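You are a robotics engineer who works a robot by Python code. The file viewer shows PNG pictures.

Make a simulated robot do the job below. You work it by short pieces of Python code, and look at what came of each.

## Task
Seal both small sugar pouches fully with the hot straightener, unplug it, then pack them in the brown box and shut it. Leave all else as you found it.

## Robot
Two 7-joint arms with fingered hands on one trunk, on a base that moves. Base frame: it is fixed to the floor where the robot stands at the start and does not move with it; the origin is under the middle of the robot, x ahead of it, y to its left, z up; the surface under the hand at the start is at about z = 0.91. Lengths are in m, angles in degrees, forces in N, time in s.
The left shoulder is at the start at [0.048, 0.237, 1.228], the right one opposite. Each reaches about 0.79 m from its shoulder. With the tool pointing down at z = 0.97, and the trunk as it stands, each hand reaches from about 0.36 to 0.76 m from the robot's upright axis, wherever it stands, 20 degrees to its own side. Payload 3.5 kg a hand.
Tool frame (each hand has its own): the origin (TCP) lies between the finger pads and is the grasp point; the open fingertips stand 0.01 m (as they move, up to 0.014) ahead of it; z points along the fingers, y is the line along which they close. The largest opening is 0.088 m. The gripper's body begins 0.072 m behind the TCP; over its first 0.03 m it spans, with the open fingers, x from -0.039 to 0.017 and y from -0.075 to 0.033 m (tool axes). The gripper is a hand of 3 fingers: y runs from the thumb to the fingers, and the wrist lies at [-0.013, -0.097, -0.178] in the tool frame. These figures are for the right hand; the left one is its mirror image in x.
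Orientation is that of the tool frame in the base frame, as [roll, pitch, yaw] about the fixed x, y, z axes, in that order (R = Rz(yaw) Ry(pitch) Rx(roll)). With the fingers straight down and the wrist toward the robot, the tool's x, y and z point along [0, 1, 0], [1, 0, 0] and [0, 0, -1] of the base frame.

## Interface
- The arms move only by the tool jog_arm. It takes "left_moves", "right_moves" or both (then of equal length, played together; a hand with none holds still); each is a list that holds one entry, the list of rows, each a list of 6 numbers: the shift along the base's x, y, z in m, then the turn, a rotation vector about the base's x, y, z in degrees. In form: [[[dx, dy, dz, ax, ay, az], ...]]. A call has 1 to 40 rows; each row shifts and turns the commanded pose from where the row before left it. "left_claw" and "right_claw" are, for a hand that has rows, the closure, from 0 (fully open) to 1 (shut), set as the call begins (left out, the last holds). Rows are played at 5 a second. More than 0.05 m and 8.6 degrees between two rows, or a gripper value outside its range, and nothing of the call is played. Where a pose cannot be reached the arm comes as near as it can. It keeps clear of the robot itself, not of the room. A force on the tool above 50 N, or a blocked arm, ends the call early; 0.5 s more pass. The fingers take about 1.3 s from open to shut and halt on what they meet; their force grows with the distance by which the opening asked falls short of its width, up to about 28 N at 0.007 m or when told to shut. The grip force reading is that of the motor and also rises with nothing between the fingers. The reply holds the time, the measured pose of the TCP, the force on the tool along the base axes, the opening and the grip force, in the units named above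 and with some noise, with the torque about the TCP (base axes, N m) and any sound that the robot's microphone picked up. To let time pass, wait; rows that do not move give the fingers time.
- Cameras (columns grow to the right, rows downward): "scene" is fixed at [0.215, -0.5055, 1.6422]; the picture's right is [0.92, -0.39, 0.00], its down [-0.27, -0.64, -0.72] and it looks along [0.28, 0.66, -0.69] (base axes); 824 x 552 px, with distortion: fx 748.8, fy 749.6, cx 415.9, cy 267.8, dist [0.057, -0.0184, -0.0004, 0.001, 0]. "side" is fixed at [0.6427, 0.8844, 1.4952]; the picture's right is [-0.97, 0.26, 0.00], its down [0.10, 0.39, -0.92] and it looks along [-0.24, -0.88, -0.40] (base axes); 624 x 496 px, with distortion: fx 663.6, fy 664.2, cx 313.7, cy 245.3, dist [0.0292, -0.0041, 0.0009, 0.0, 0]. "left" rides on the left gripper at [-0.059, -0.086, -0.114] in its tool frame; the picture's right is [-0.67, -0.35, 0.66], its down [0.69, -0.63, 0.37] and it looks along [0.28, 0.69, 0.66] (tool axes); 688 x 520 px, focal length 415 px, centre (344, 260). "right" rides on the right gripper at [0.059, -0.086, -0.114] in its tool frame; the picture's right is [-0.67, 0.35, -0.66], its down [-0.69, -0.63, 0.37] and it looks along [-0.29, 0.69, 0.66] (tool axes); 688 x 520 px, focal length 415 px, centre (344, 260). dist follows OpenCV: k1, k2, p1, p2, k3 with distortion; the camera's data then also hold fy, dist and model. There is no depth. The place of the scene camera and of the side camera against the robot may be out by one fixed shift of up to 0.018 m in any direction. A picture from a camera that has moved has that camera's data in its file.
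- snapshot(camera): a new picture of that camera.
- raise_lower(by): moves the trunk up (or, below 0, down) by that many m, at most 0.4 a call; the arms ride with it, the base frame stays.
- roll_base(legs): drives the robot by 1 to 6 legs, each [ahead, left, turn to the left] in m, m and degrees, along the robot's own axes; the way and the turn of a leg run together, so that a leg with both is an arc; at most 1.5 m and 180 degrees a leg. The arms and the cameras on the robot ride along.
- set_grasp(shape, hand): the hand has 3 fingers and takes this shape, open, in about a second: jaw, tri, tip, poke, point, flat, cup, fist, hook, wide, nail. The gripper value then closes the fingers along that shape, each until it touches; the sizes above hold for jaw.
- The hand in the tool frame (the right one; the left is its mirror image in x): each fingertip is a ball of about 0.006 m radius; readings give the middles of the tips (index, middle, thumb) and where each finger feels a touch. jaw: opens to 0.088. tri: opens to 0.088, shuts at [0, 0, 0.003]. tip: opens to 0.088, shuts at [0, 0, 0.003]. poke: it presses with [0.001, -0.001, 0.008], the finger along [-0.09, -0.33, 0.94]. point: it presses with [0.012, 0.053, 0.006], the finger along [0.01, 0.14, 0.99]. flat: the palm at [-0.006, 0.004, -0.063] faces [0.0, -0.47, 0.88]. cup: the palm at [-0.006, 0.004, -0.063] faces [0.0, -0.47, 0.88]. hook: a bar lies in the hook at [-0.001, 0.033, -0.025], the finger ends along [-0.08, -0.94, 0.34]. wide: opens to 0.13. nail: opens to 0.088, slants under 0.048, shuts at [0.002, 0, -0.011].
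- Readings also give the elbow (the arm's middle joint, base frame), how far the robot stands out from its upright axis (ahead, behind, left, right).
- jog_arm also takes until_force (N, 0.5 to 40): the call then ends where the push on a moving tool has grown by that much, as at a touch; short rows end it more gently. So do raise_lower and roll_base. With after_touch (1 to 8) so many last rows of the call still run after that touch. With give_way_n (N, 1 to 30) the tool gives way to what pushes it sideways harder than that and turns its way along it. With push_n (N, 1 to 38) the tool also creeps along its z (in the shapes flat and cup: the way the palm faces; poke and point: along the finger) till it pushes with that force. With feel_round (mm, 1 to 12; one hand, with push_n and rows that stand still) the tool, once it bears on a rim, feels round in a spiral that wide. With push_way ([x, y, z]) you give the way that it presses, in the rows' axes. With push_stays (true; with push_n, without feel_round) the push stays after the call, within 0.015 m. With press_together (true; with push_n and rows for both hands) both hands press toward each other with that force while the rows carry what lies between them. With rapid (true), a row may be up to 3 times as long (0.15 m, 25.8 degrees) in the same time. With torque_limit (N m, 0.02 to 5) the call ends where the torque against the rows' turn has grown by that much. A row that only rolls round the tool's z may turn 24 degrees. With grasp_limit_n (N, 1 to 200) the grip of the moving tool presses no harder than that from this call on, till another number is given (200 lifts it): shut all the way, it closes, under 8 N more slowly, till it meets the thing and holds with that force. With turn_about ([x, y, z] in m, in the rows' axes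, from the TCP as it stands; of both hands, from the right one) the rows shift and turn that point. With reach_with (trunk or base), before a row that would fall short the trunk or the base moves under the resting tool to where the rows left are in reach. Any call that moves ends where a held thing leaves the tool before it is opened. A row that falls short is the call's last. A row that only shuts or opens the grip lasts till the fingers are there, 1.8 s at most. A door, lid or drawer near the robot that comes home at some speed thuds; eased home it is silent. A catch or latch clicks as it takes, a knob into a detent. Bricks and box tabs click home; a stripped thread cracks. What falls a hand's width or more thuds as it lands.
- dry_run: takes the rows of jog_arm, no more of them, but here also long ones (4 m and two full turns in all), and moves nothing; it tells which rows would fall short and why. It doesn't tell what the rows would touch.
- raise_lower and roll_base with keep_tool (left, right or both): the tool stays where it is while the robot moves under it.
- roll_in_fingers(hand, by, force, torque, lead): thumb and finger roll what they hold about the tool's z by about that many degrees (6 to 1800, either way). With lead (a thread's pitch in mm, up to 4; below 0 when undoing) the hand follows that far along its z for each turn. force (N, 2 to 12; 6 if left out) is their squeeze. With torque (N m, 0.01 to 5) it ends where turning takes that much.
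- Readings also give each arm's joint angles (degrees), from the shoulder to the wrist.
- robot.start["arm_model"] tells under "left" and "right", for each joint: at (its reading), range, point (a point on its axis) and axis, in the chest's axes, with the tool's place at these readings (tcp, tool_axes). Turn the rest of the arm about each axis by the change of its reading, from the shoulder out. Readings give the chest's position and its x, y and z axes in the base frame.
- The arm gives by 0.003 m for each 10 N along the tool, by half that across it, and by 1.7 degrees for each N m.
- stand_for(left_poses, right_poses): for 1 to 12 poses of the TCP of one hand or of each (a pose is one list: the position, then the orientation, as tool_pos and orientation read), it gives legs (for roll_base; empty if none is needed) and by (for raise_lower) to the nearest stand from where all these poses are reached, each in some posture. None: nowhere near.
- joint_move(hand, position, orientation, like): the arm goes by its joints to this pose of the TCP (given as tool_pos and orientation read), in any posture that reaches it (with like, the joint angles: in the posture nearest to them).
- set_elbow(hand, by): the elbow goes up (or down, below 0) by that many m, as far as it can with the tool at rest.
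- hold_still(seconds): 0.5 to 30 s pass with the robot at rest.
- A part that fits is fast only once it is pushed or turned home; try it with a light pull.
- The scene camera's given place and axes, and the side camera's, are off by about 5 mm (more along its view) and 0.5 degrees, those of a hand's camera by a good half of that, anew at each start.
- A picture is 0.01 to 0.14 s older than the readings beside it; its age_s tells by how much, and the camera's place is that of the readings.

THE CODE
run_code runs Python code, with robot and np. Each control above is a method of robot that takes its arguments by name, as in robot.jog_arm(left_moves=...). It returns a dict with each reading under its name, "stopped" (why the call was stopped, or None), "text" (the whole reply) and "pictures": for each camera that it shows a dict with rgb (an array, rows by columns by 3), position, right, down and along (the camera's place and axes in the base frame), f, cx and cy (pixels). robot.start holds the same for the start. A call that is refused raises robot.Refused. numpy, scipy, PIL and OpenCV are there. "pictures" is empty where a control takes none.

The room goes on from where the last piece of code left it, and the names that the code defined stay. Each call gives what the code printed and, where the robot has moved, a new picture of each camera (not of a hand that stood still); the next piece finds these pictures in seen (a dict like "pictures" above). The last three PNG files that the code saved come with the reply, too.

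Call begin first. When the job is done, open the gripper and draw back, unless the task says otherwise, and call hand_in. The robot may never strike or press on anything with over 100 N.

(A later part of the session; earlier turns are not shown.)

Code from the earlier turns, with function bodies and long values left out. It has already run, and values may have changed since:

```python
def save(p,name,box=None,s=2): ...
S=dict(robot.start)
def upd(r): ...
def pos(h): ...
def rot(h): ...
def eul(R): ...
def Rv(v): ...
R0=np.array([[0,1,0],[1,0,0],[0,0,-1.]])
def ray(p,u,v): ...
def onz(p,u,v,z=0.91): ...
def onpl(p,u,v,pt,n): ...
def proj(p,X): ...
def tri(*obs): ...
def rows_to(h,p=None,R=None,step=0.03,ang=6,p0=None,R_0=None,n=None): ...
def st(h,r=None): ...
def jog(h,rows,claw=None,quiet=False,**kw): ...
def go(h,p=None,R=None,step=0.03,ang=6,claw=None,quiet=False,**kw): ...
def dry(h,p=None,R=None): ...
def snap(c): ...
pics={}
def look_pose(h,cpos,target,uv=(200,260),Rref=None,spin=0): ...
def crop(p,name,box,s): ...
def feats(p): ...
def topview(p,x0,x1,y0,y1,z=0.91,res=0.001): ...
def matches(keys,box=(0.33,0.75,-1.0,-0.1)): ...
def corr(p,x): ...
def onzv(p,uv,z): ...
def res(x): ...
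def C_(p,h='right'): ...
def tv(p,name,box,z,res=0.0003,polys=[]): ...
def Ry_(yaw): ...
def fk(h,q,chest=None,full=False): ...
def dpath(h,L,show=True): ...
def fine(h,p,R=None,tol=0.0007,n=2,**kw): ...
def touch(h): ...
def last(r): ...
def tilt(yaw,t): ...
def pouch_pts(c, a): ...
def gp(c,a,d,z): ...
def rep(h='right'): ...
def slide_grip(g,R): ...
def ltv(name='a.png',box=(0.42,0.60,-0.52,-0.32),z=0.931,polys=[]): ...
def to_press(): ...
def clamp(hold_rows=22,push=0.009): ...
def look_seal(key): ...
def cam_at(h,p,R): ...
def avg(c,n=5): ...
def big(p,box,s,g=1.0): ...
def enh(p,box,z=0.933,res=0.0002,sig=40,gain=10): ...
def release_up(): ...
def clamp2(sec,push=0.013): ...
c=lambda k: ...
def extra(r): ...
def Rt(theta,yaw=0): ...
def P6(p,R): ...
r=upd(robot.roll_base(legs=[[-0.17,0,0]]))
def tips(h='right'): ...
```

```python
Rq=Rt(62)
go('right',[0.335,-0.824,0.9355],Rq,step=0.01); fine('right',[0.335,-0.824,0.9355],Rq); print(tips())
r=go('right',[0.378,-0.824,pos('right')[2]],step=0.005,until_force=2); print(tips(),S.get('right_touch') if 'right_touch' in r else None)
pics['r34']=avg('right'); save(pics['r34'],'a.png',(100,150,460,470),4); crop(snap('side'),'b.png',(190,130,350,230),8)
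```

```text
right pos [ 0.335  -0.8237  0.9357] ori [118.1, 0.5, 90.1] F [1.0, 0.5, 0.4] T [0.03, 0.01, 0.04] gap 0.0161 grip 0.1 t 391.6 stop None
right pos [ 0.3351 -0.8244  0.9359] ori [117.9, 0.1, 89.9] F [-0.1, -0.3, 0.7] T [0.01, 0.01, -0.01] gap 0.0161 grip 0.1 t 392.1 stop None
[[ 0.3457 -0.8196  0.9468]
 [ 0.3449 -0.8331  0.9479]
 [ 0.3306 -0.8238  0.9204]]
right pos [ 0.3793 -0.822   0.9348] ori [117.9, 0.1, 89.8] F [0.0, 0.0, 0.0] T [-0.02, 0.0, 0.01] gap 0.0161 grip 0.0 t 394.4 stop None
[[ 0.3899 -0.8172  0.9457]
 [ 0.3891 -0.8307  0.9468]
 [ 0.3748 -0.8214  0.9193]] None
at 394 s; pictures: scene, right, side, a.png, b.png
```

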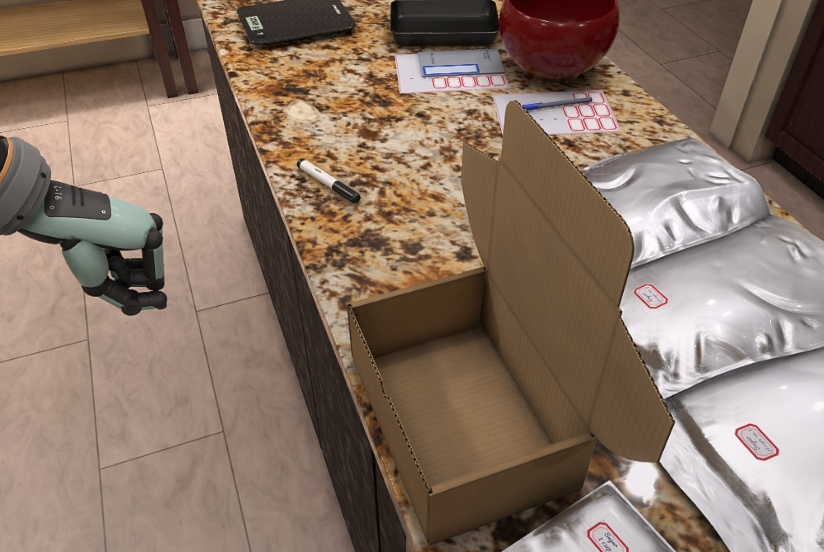

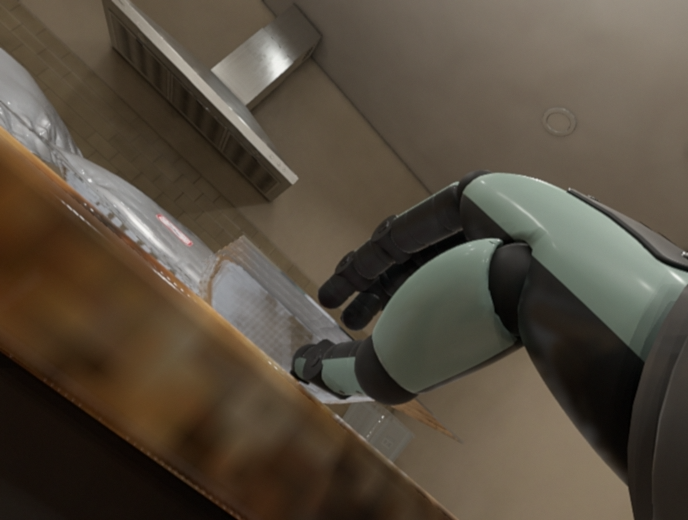

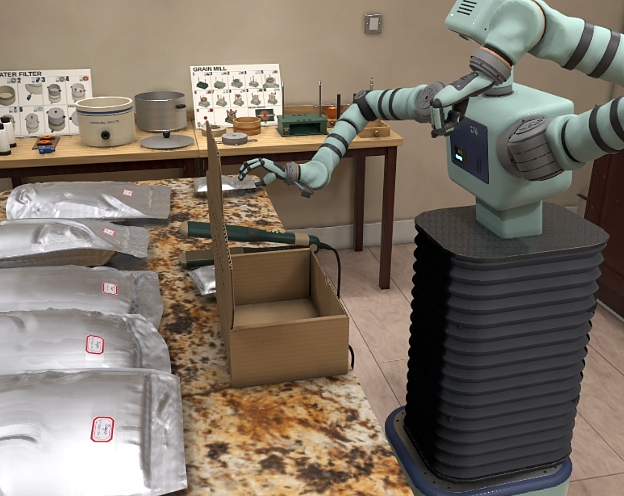

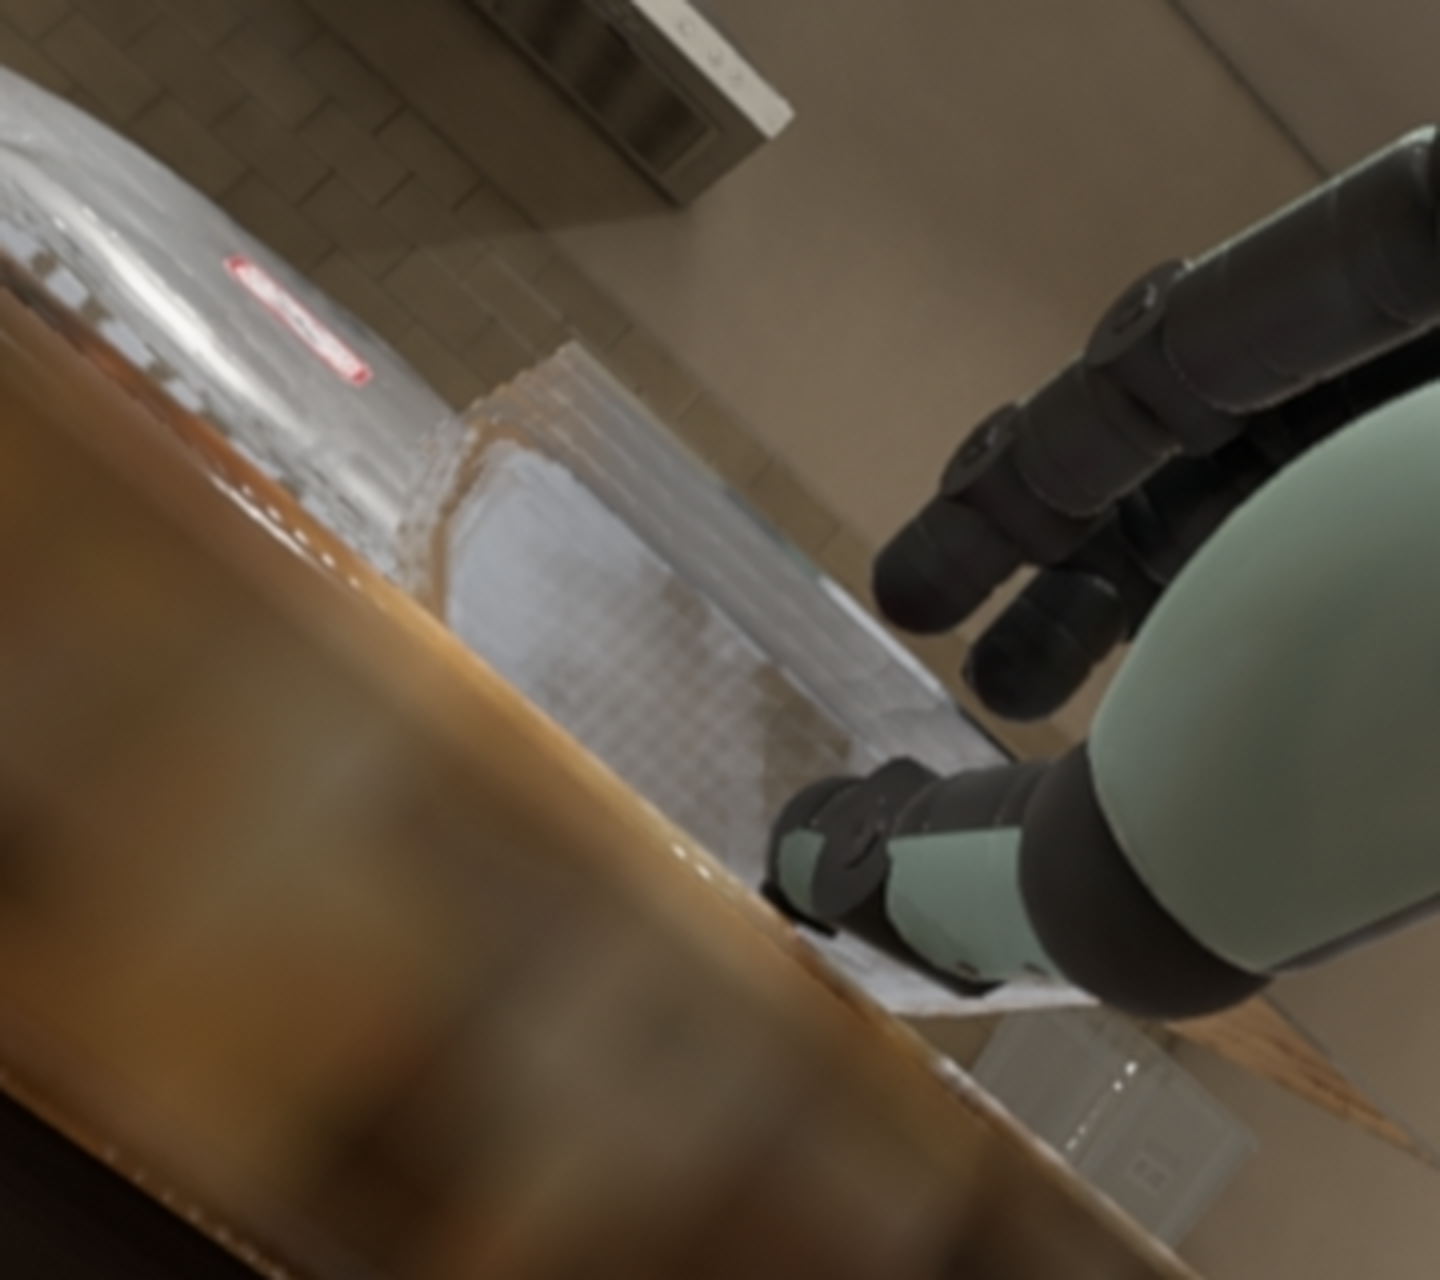

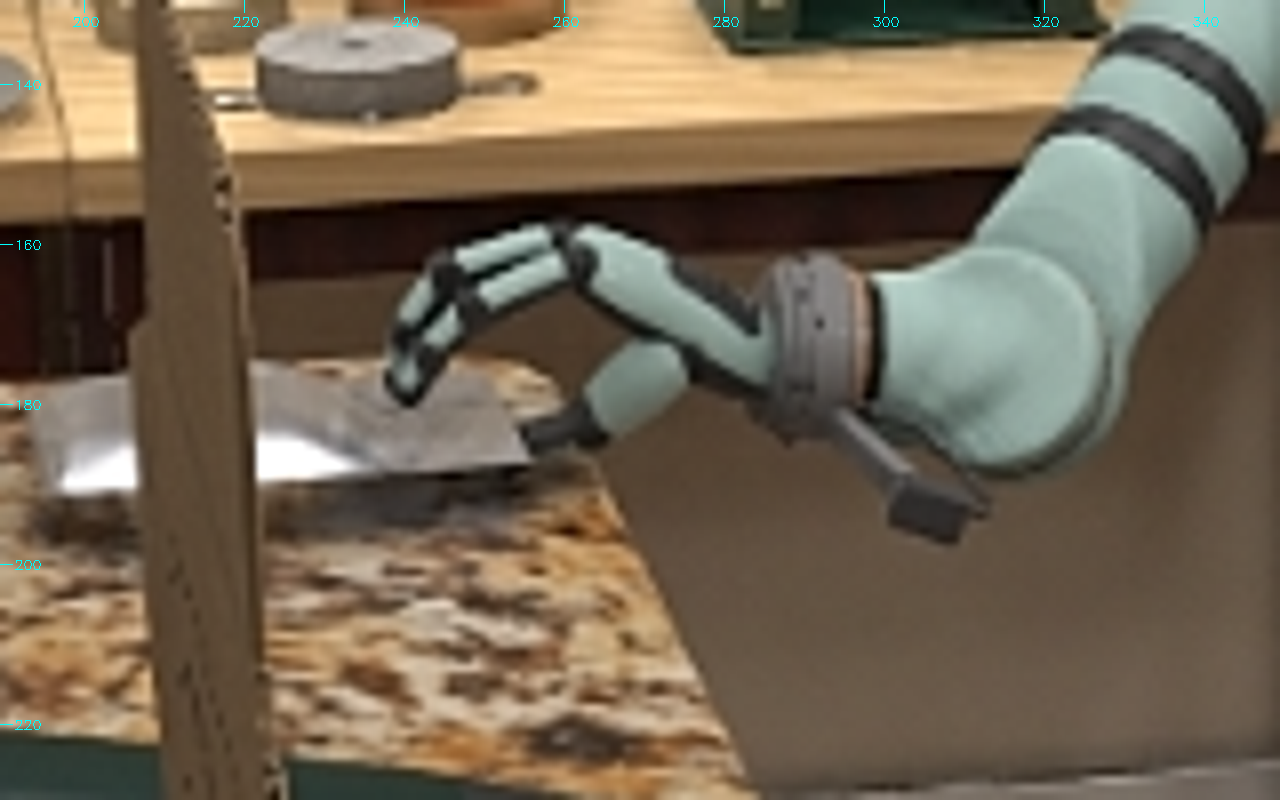

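```python
r=jog('right',[[0,0,0.001,0,0,0]]*3+[[0]*6]*5,claw=1.0,grasp_limit_n=22); rep()
r=go('right',pos('right')+[0.008,0,0.03],Rt(55),step=0.005); r=jog('right',[[0]*6]*4); rep()
pics['r35']=snap('right'); crop(snap('side'),'b.png',(190,110,350,210),8)
```

```text
right pos [ 0.3802 -0.8236  0.9398] ori [117.0, 0.2, 90.0] F [0.6, -0.3, 3.6] T [-0.02, -0.46, 0.01] gap 0.0017 grip 21.6 t 396.2 stop None
    [0.91, -0.05, 2.32] [[0.0053, 0.0028, 0.0034], [-0.0101, 0.0037, 0.0017], [-0.0003, -0.0067, 0.0011]] [[0.0063, 0.0002, 0.005], [-0.0131, 0.0018, 0.0073], [0.0008, -0.0121, -0.02]]
right pos [ 0.3866 -0.8234  0.967 ] ori [125.4, -0.3, 89.6] F [0.7, -0.8, 1.3] T [0.03, -0.07, -0.01] gap 0.0008 grip 22.3 t 397.9 stop None
right pos [ 0.3866 -0.8235  0.967 ] ori [125.6, -0.4, 89.8] F [0.0, 1.1, -1.3] T [0.01, -0.07, -0.02] gap 0.0008 grip 21.8 t 398.8 stop None
    [0.99, 0.12, 0.27] [[0.0048, 0.0025, 0.0032], [-0.0096, 0.0016, 0.0005], [0.0013, -0.0074, 0.0008]] [[0.0061, -0.0012, 0.004], [-0.0116, -0.0014, 0.0043], [0.0005, -0.0036, -0.0001]]
at 399 s; pictures: scene, right, side, b.png
```

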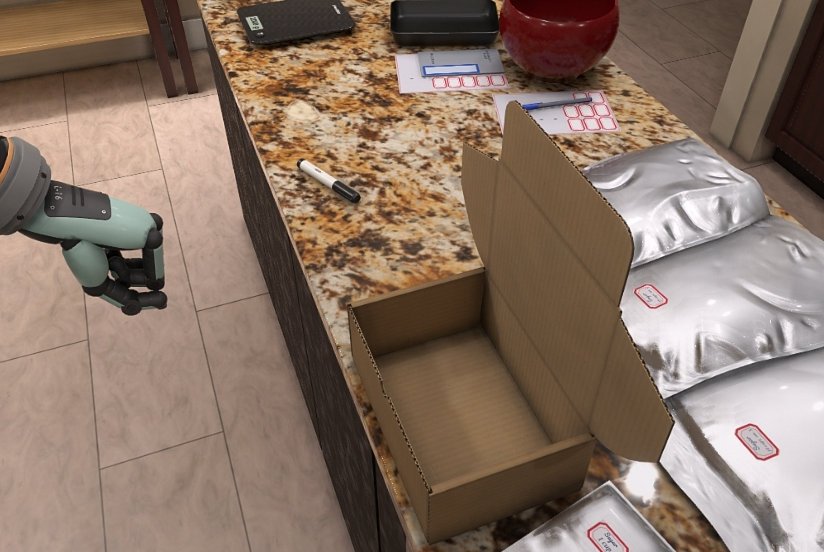

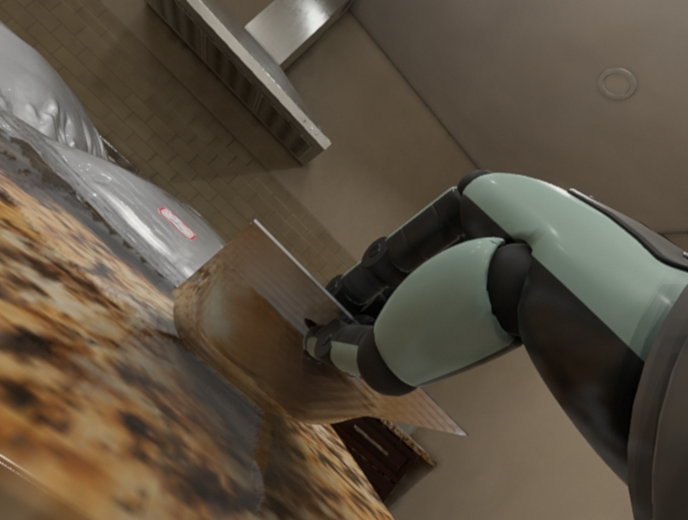

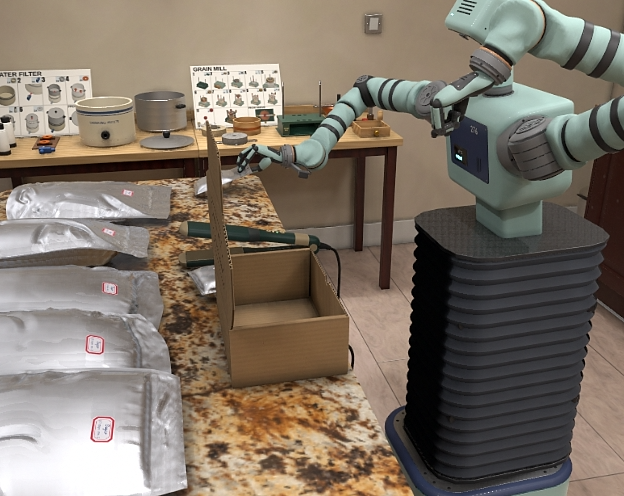

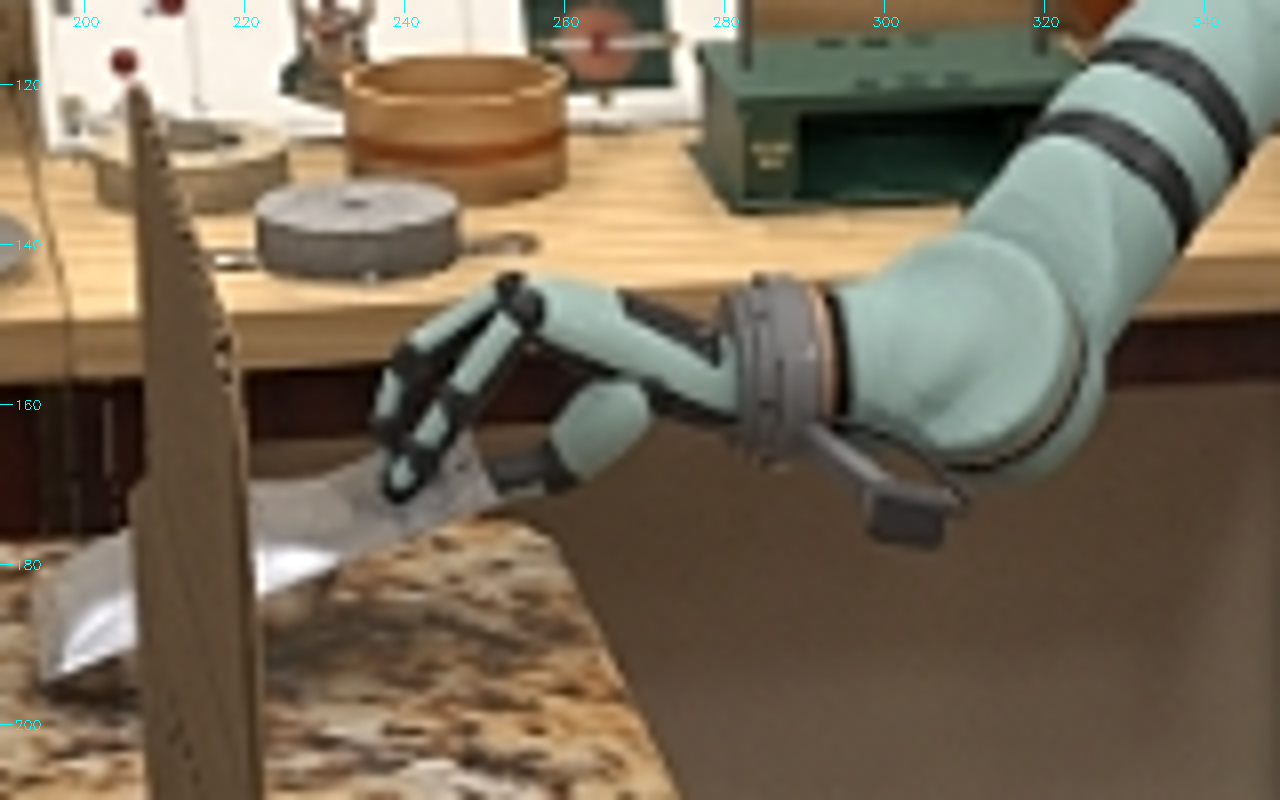

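```python
pics['edge2']=avg('right')
go('right',[0.405,-0.824,1.01],Rt(38),step=0.008,ang=3); rep()
go('right',[0.43,-0.824,1.04],Rt(20),step=0.008,ang=3); rep()
go('right',[0.44,-0.824,1.062],Rt(5),step=0.008,ang=3); r=jog('right',[[0]*6]*10); rep()
crop(snap('side'),'b.png',(170,90,350,210),7); crop(pics['edge2'],'a.png',(230,200,370,340),8)
```

```text
right pos [ 0.4062 -0.8243  1.01  ] ori [142.4, -0.1, 89.9] F [0.0, -0.1, -0.3] T [0.06, 0.04, -0.02] gap 0.0006 grip 21.5 t 400.4 stop None
    [0.99, 0.12, 0.27] [[0.0055, 0.0016, 0.0029], [-0.0109, 0.0023, 0.0006], [0.0, -0.0067, 0.0013]] [[0.0048, -0.0022, 0.0026], [-0.0103, -0.0026, 0.0009], [0.0005, -0.004, 0.0006]]
right pos [ 0.4292 -0.8254  1.0415] ori [159.8, 0.2, 90.1] F [0.6, -0.4, -1.8] T [0.03, -0.02, -0.03] gap 0.0009 grip 22.6 t 402.0 stop None
    [0.99, 0.12, 0.27] [[0.0033, 0.0, 0.0031], [-0.007, 0.0031, 0.0018], [-0.0022, -0.0069, 0.0015]] [[0.0044, -0.0035, 0.0025], [-0.0095, -0.0006, 0.0021], [-0.0012, -0.0035, 0.001]]
right pos [ 0.4412 -0.8226  1.0616] ori [175.1, -0.2, 90.0] F [-0.3, -0.1, -1.0] T [-0.02, 0.0, -0.04] gap 0.0009 grip 21.8 t 403.8 stop None
right pos [ 0.4399 -0.8219  1.062 ] ori [175.1, -0.2, 89.9] F [1.0, -0.5, -0.9] T [0.01, -0.02, 0.01] gap 0.0003 grip 21.8 t 406.7 stop None
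    [-0.12, 0.1, -1.97] [[0.0043, 0.0012, 0.0026], [-0.0077, 0.0037, 0.0019], [0.0, -0.0066, 0.0011]] [[0.0042, -0.0019, 0.0028], [-0.0069, 0.0003, 0.0016], [0.0005, -0.0028, 0.0017]]
at 407 s; pictures: scene, right, side, b.png, a.png
```

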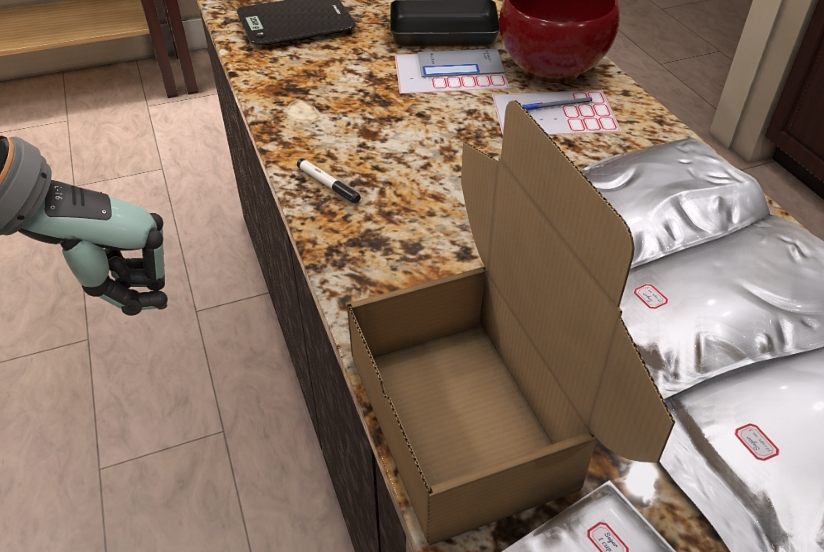

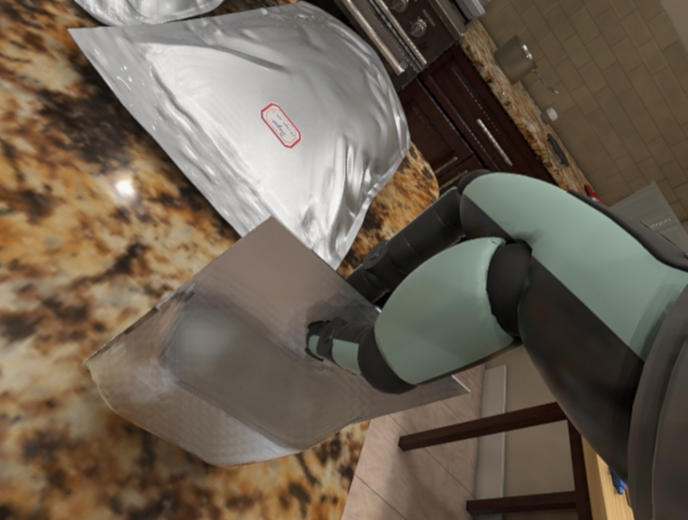

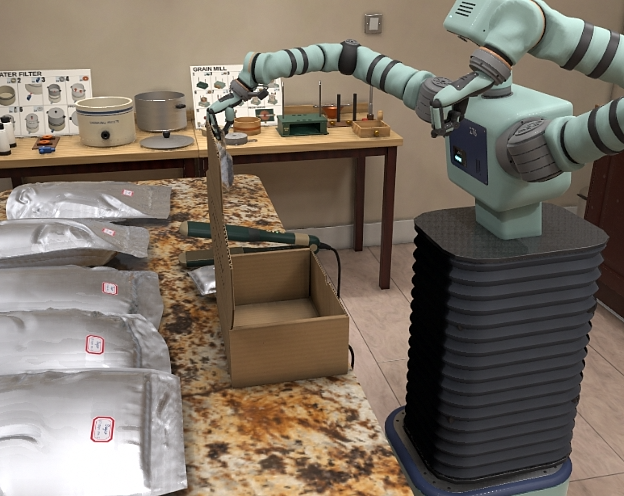

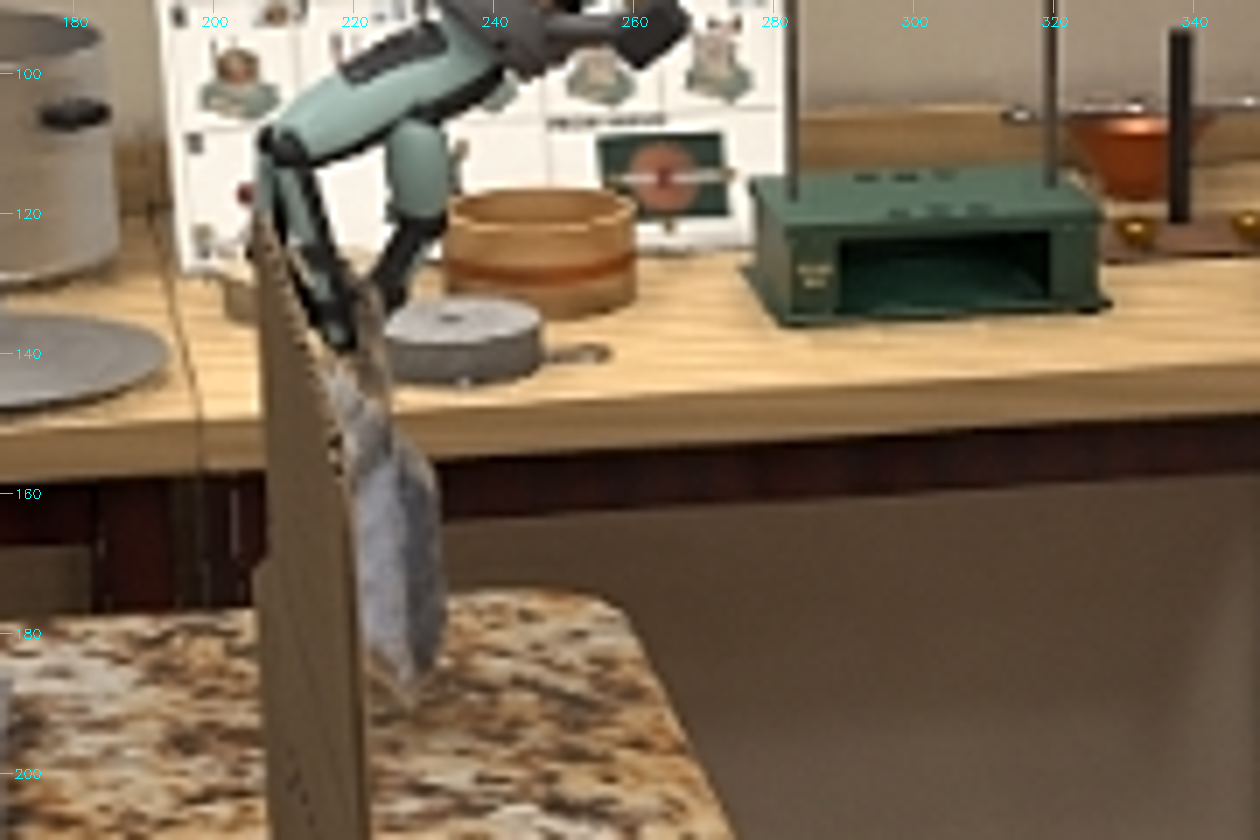

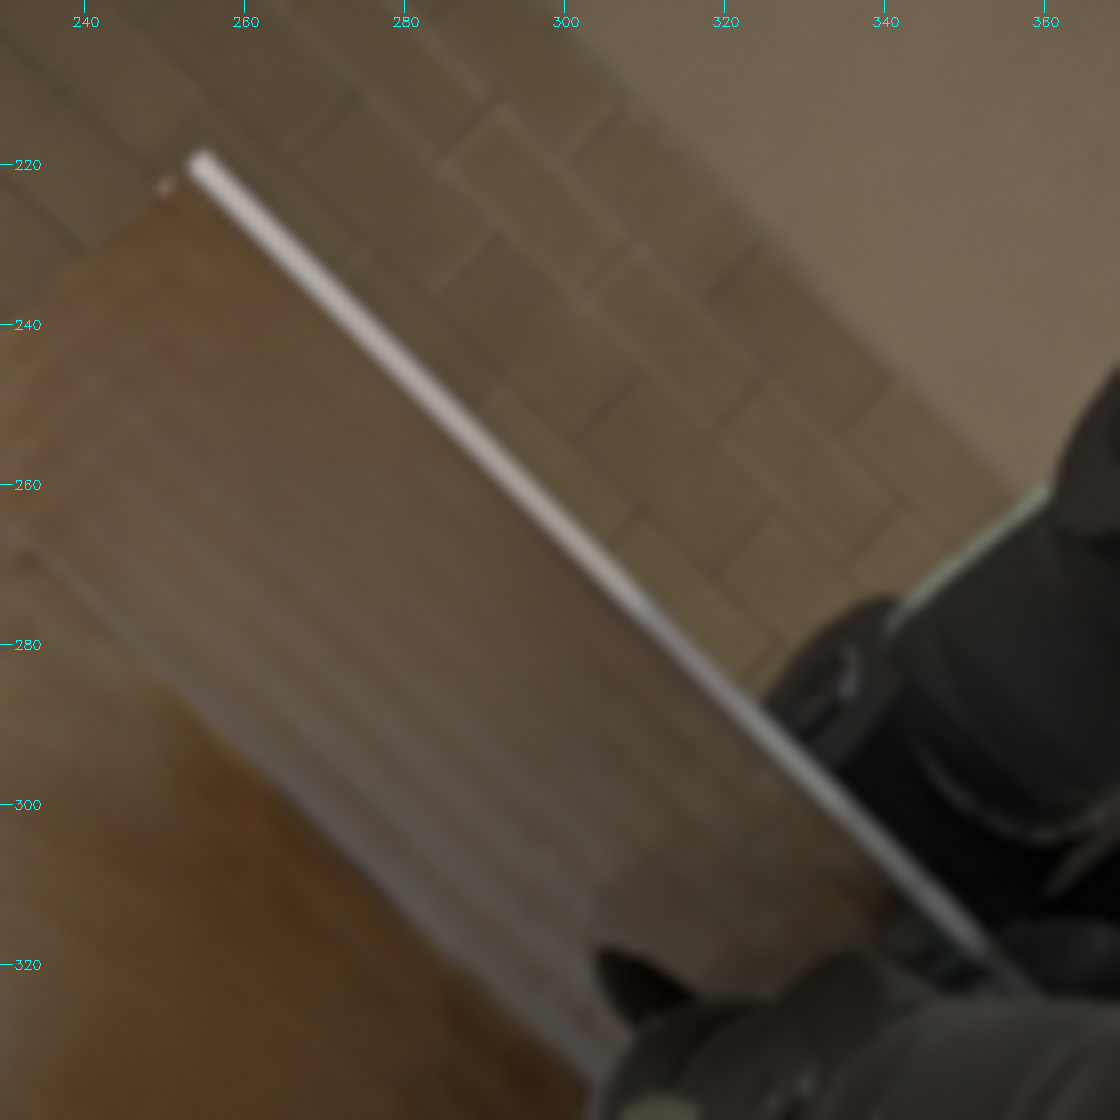

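```python
go('right',[0.43,-0.824,1.06],Rt(48),step=0.008,ang=3); r=jog('right',[[0]*6]*3); rep()
crop(snap('side'),'a.png',(170,90,350,210),7)
r=go('right',[0.42,-0.824,1.025],step=0.005); r=jog('right',[[0]*6]*3); rep()
crop(snap('side'),'b.png',(170,90,350,210),7)
```

```text
right pos [ 0.4292 -0.8248  1.0609] ori [132.3, 0.3, 89.8] F [0.8, 0.8, -1.7] T [0.01, 0.09, 0.04] gap 0.0005 grip 22.7 t 410.1 stop None
right pos [ 0.4299 -0.8231  1.0601] ori [131.9, 0.0, 89.9] F [0.8, -0.4, -2.2] T [-0.01, 0.07, 0.01] gap 0.0005 grip 22.3 t 410.8 stop None
    [0.1, -0.2, -2.01] [[0.0043, 0.0012, 0.0026], [-0.0088, 0.0011, 0.0003], [0.0013, -0.0064, 0.0007]] [[0.0036, -0.0012, 0.0021], [-0.0083, -0.0016, -0.0005], [0.0017, -0.0027, 0.0026]]
right pos [ 0.4198 -0.8258  1.0259] ori [131.8, 0.0, 89.9] F [0.8, -0.4, -1.3] T [0.0, 0.06, 0.02] gap 0.0007 grip 22.1 t 412.8 stop None
right pos [ 0.4198 -0.8258  1.0259] ori [131.9, 0.0, 89.9] F [0.3, 0.7, -0.9] T [0.03, 0.02, -0.02] gap 0.0007 grip 22.0 t 413.5 stop None
    [-0.28, 0.36, -1.14] [[0.0043, 0.0012, 0.0026], [-0.0088, 0.0011, 0.0003], [0.0001, -0.0065, 0.0014]] [[0.0036, -0.0017, 0.0018], [-0.0091, -0.0009, -0.0002], [0.0, -0.0033, 0.0021]]
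at 414 s; pictures: scene, right, side, a.png, b.png
```

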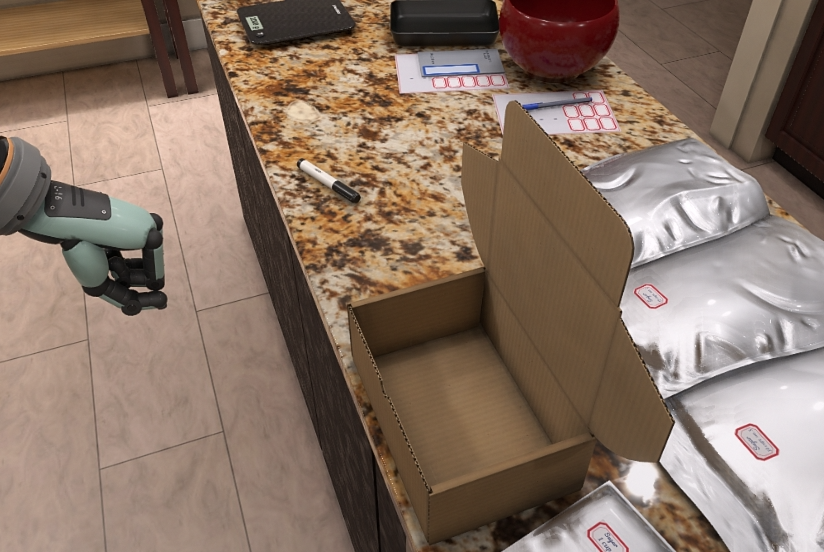

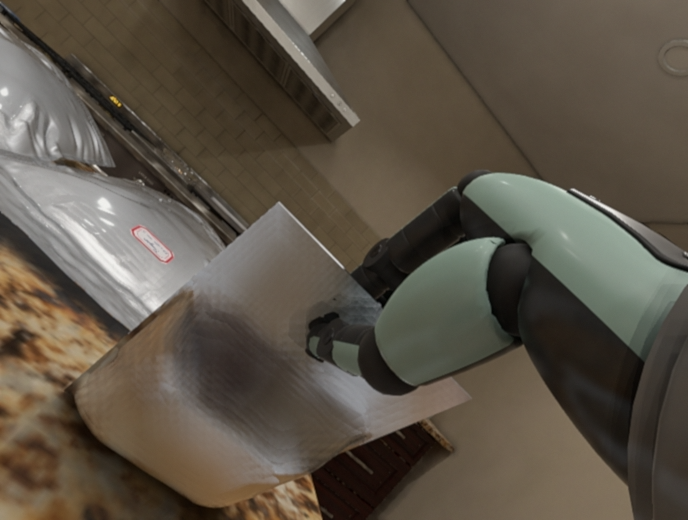

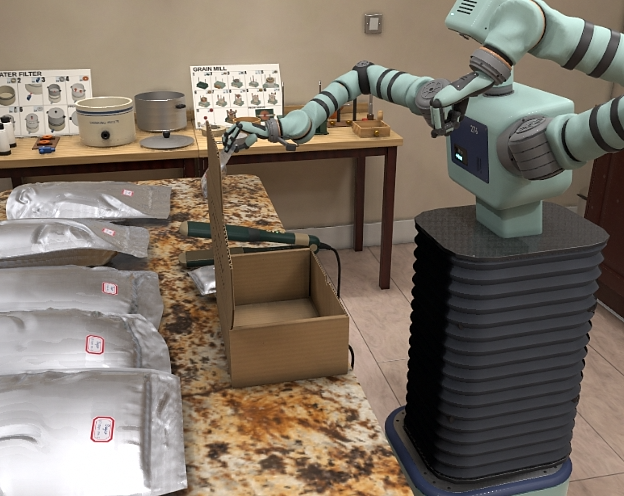

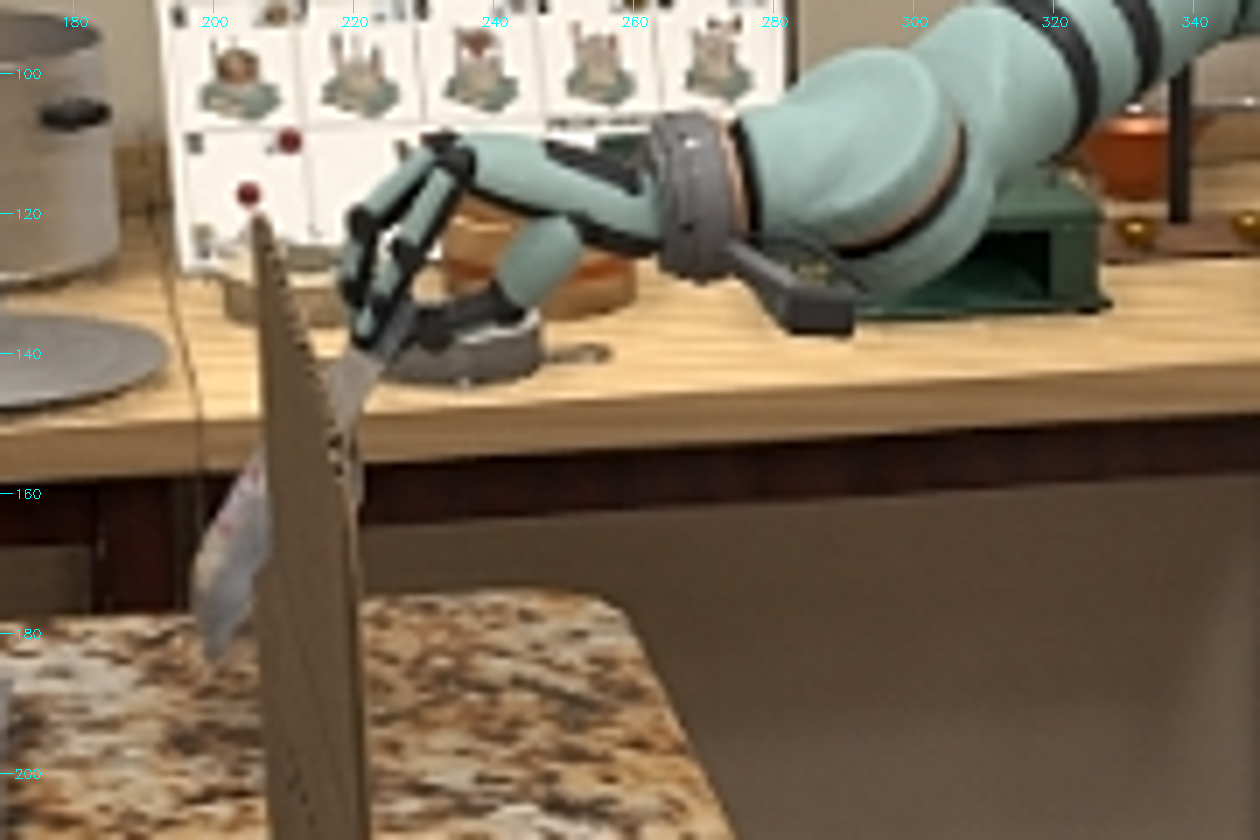

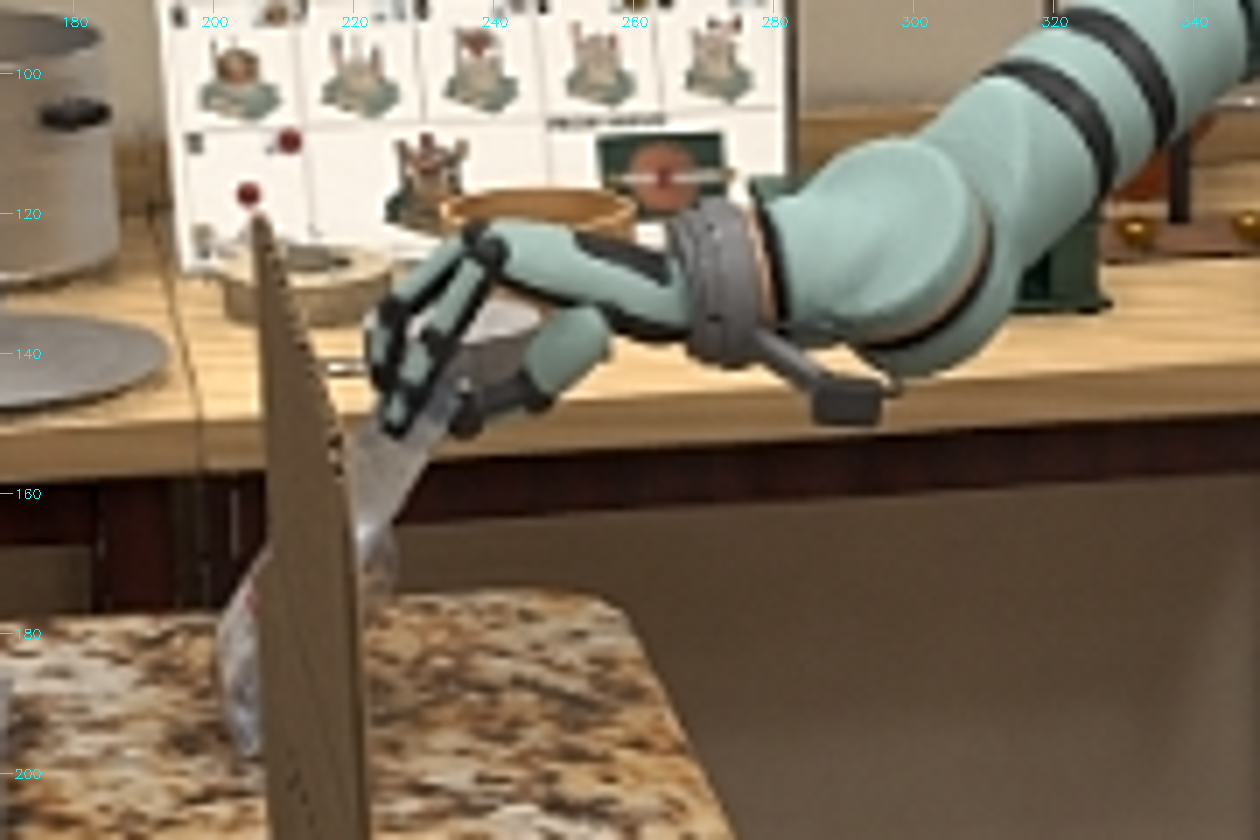

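```python
go('right',[0.395,-0.824,0.995],Rt(55),step=0.006,ang=3); rep()
crop(snap('side'),'a.png',(170,90,350,210),7)
go('right',[0.378,-0.824,0.96],Rt(62),step=0.006,ang=3); rep()
go('right',[0.376,-0.824,0.941],Rt(62),step=0.005,ang=3); r=jog('right',[[0]*6]*3); rep()
crop(snap('side'),'b.png',(170,110,350,230),7)
```

```text
right pos [ 0.3935 -0.823   0.9952] ori [125.0, 0.2, 89.9] F [0.7, -0.4, 0.1] T [0.03, -0.04, -0.02] gap 0.0008 grip 21.8 t 415.3 stop None
    [-0.28, 0.36, -1.14] [[0.0043, 0.0012, 0.0026], [-0.0088, 0.0011, 0.0003], [-0.0013, -0.0064, 0.0013]] [[0.0042, -0.0015, 0.003], [-0.0082, -0.003, 0.0008], [-0.0009, -0.003, 0.0008]]
right pos [ 0.3785 -0.8235  0.9614] ori [118.0, -0.2, 89.8] F [-1.4, -0.5, 0.5] T [0.03, -0.09, -0.02] gap 0.0016 grip 22.0 t 417.1 stop None
    [-0.28, 0.36, -1.14] [[0.0051, 0.0006, 0.0034], [-0.008, 0.002, 0.0002], [-0.0013, -0.0064, 0.0013]] [[0.005, -0.0016, 0.003], [-0.0076, -0.0025, 0.0023], [-0.0012, -0.0048, -0.0004]]
right pos [ 0.3756 -0.8232  0.9408] ori [117.3, 0.2, 90.5] F [-3.0, -0.6, 4.3] T [0.03, -0.44, 0.0] gap 0.0029 grip 21.7 t 418.4 stop None
right pos [ 0.3755 -0.8234  0.9405] ori [117.2, 0.2, 90.4] F [-1.4, -0.5, 5.1] T [0.06, -0.4, -0.06] gap 0.0029 grip 22.2 t 419.1 stop None
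    [-2.19, -0.96, 4.01] [[0.006, 0.0021, 0.003], [-0.0079, 0.0033, 0.0006], [-0.0003, -0.0069, 0.0008]] [[0.007, -0.0003, 0.0042], [-0.0064, 0.0011, 0.0069], [0.0008, -0.0123, -0.019]]
at 419 s; pictures: scene, right, side, a.png, b.png
```

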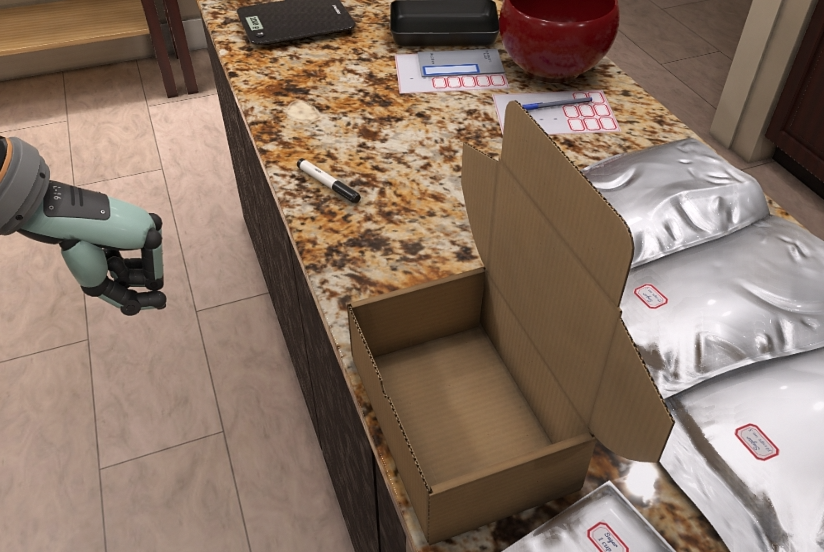

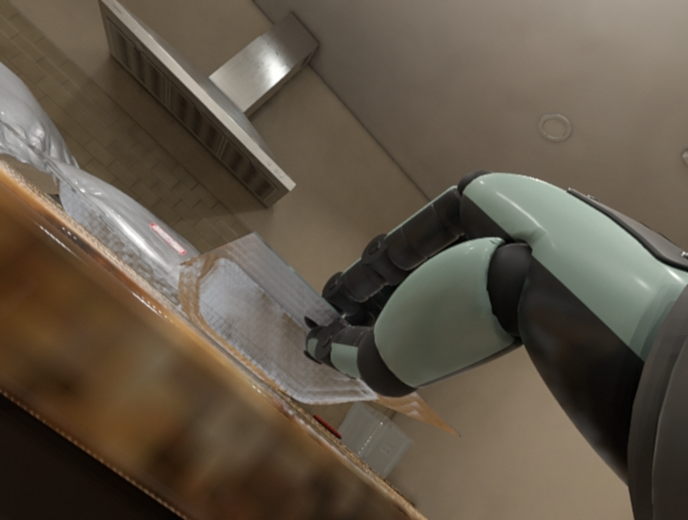

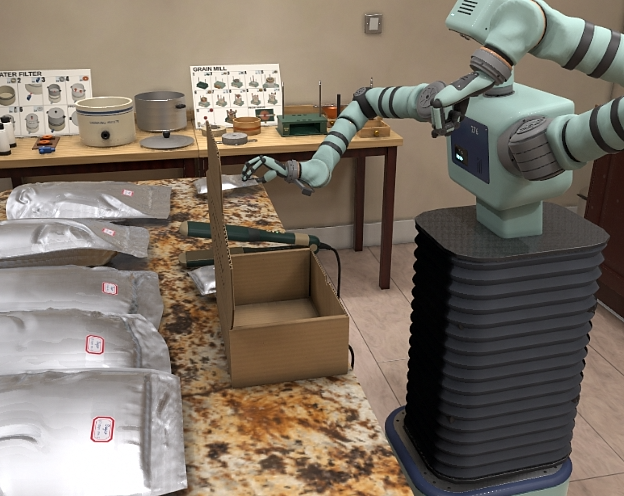

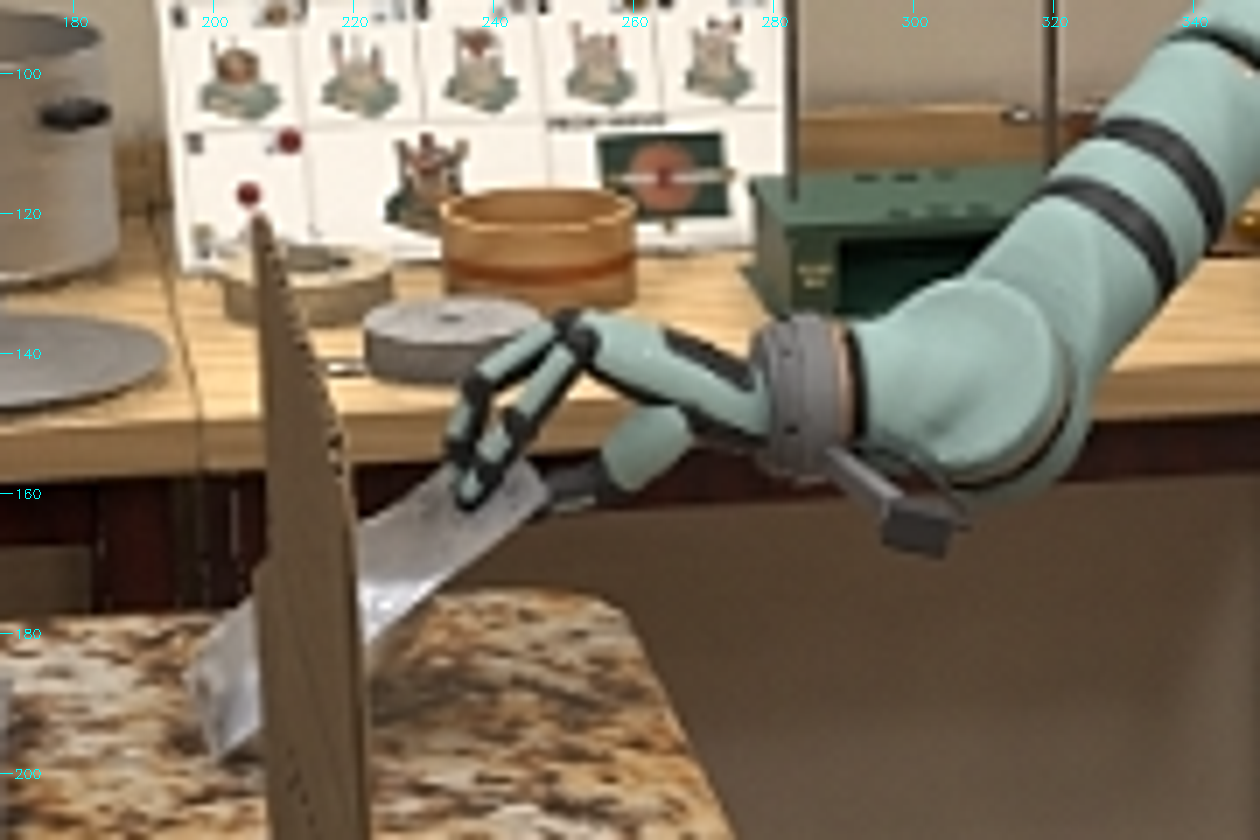

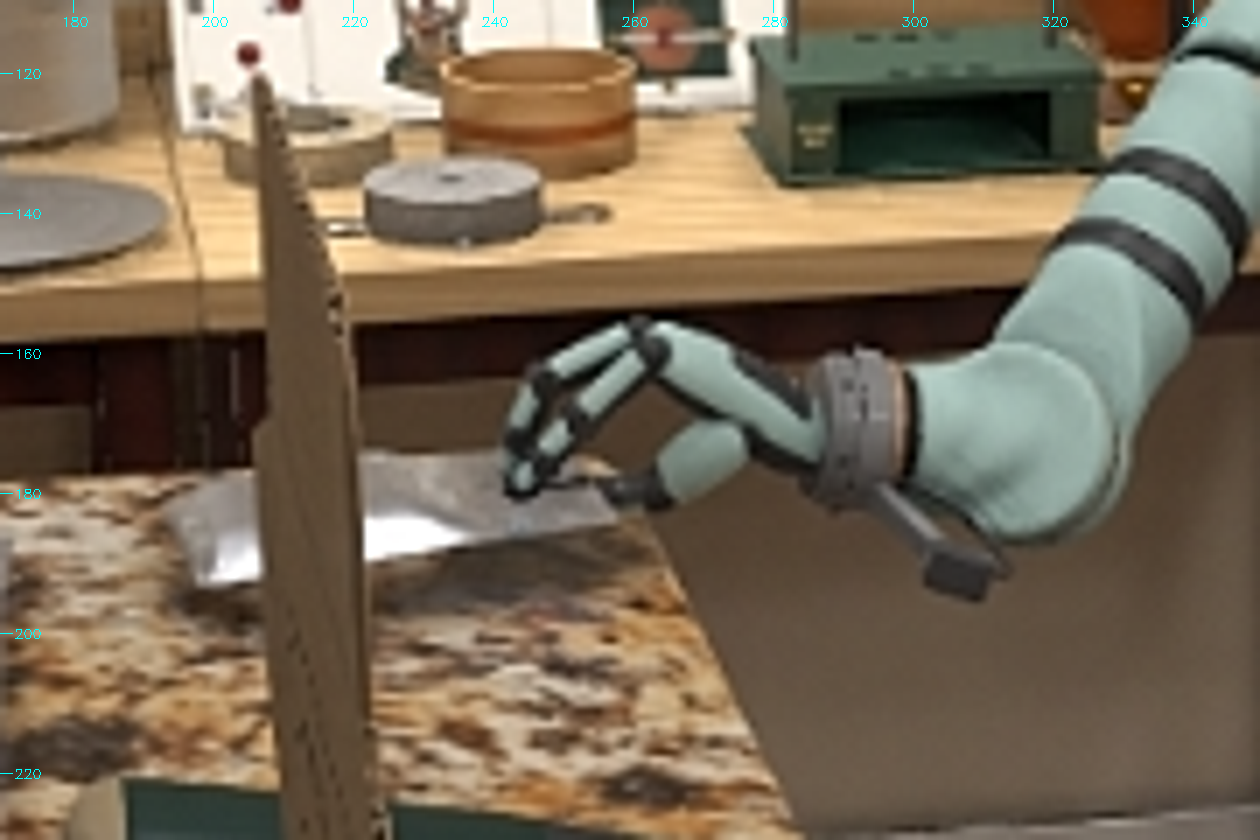

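```python
jog('right',[[0,0,-0.002,0,0,0]]*2+[[0]*6]*2,claw=0.79)
go('right',[0.31,-0.824,0.936],step=0.008); print(tips())
go('right',[0.28,-0.78,1.06],Rt(55))
pics['r36']=snap('right')
r=upd(robot.roll_base(legs=[[0,0.35,0]])); st('right'); print(S['robot x, y, heading'],S['right_elbow'])
dpath('right',[([0.30,-0.275,1.06],Rt(55)),([0.36,-0.272,0.935],Rt(62)),([0.44,-0.270,0.935],Rt(62)),([0.43,-0.275,1.16],Rt(20)),([0.45,-0.58,1.16],Rt(20)),([0.44,-0.58,1.06],Rt(48)),([0.39,-0.58,0.94],Rt(62))])
```

```text
right pos [ 0.3775 -0.8232  0.9338] ori [117.9, 0.3, 90.6] F [-0.3, 0.1, -0.4] T [-0.03, 0.01, 0.02] gap 0.0213 grip 0.0 t 420.4 stop None
right pos [ 0.3113 -0.825   0.9373] ori [117.9, 0.3, 90.6] F [-0.8, 0.3, 0.0] T [-0.01, 0.0, -0.02] gap 0.0196 grip 0.0 t 422.7 stop None
[[ 0.3225 -0.8196  0.9483]
 [ 0.3204 -0.8343  0.9494]
 [ 0.3057 -0.8246  0.9218]]
right pos [ 0.2799 -0.7802  1.0598] ori [125.1, -0.2, 89.8] F [0.0, 0.3, 0.6] T [-0.01, -0.04, 0.0] gap 0.0192 grip 0.1 t 424.6 stop None
right pos [ 0.2819 -0.427   1.0602] ori [125.0, -0.1, 89.6] F [-0.6, -0.3, 0.0] T [0.0, -0.02, 0.03] gap 0.0192 grip 0.1 t 427.4 stop None
[-0.1889, -0.0986, -0.1] [-0.0885, -0.6327, 1.2112]
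13 right hand would fall short: row 1, 2 (row 1: joint 4 at its end (1 is at the shoulder); short by 0.061 m and 0.0 degrees; another posture of the arm reaches the last pose; with reach_with the robot looks for a place from which the rows are in reach)
at 427 s; pictures: scene, right, left, side
```

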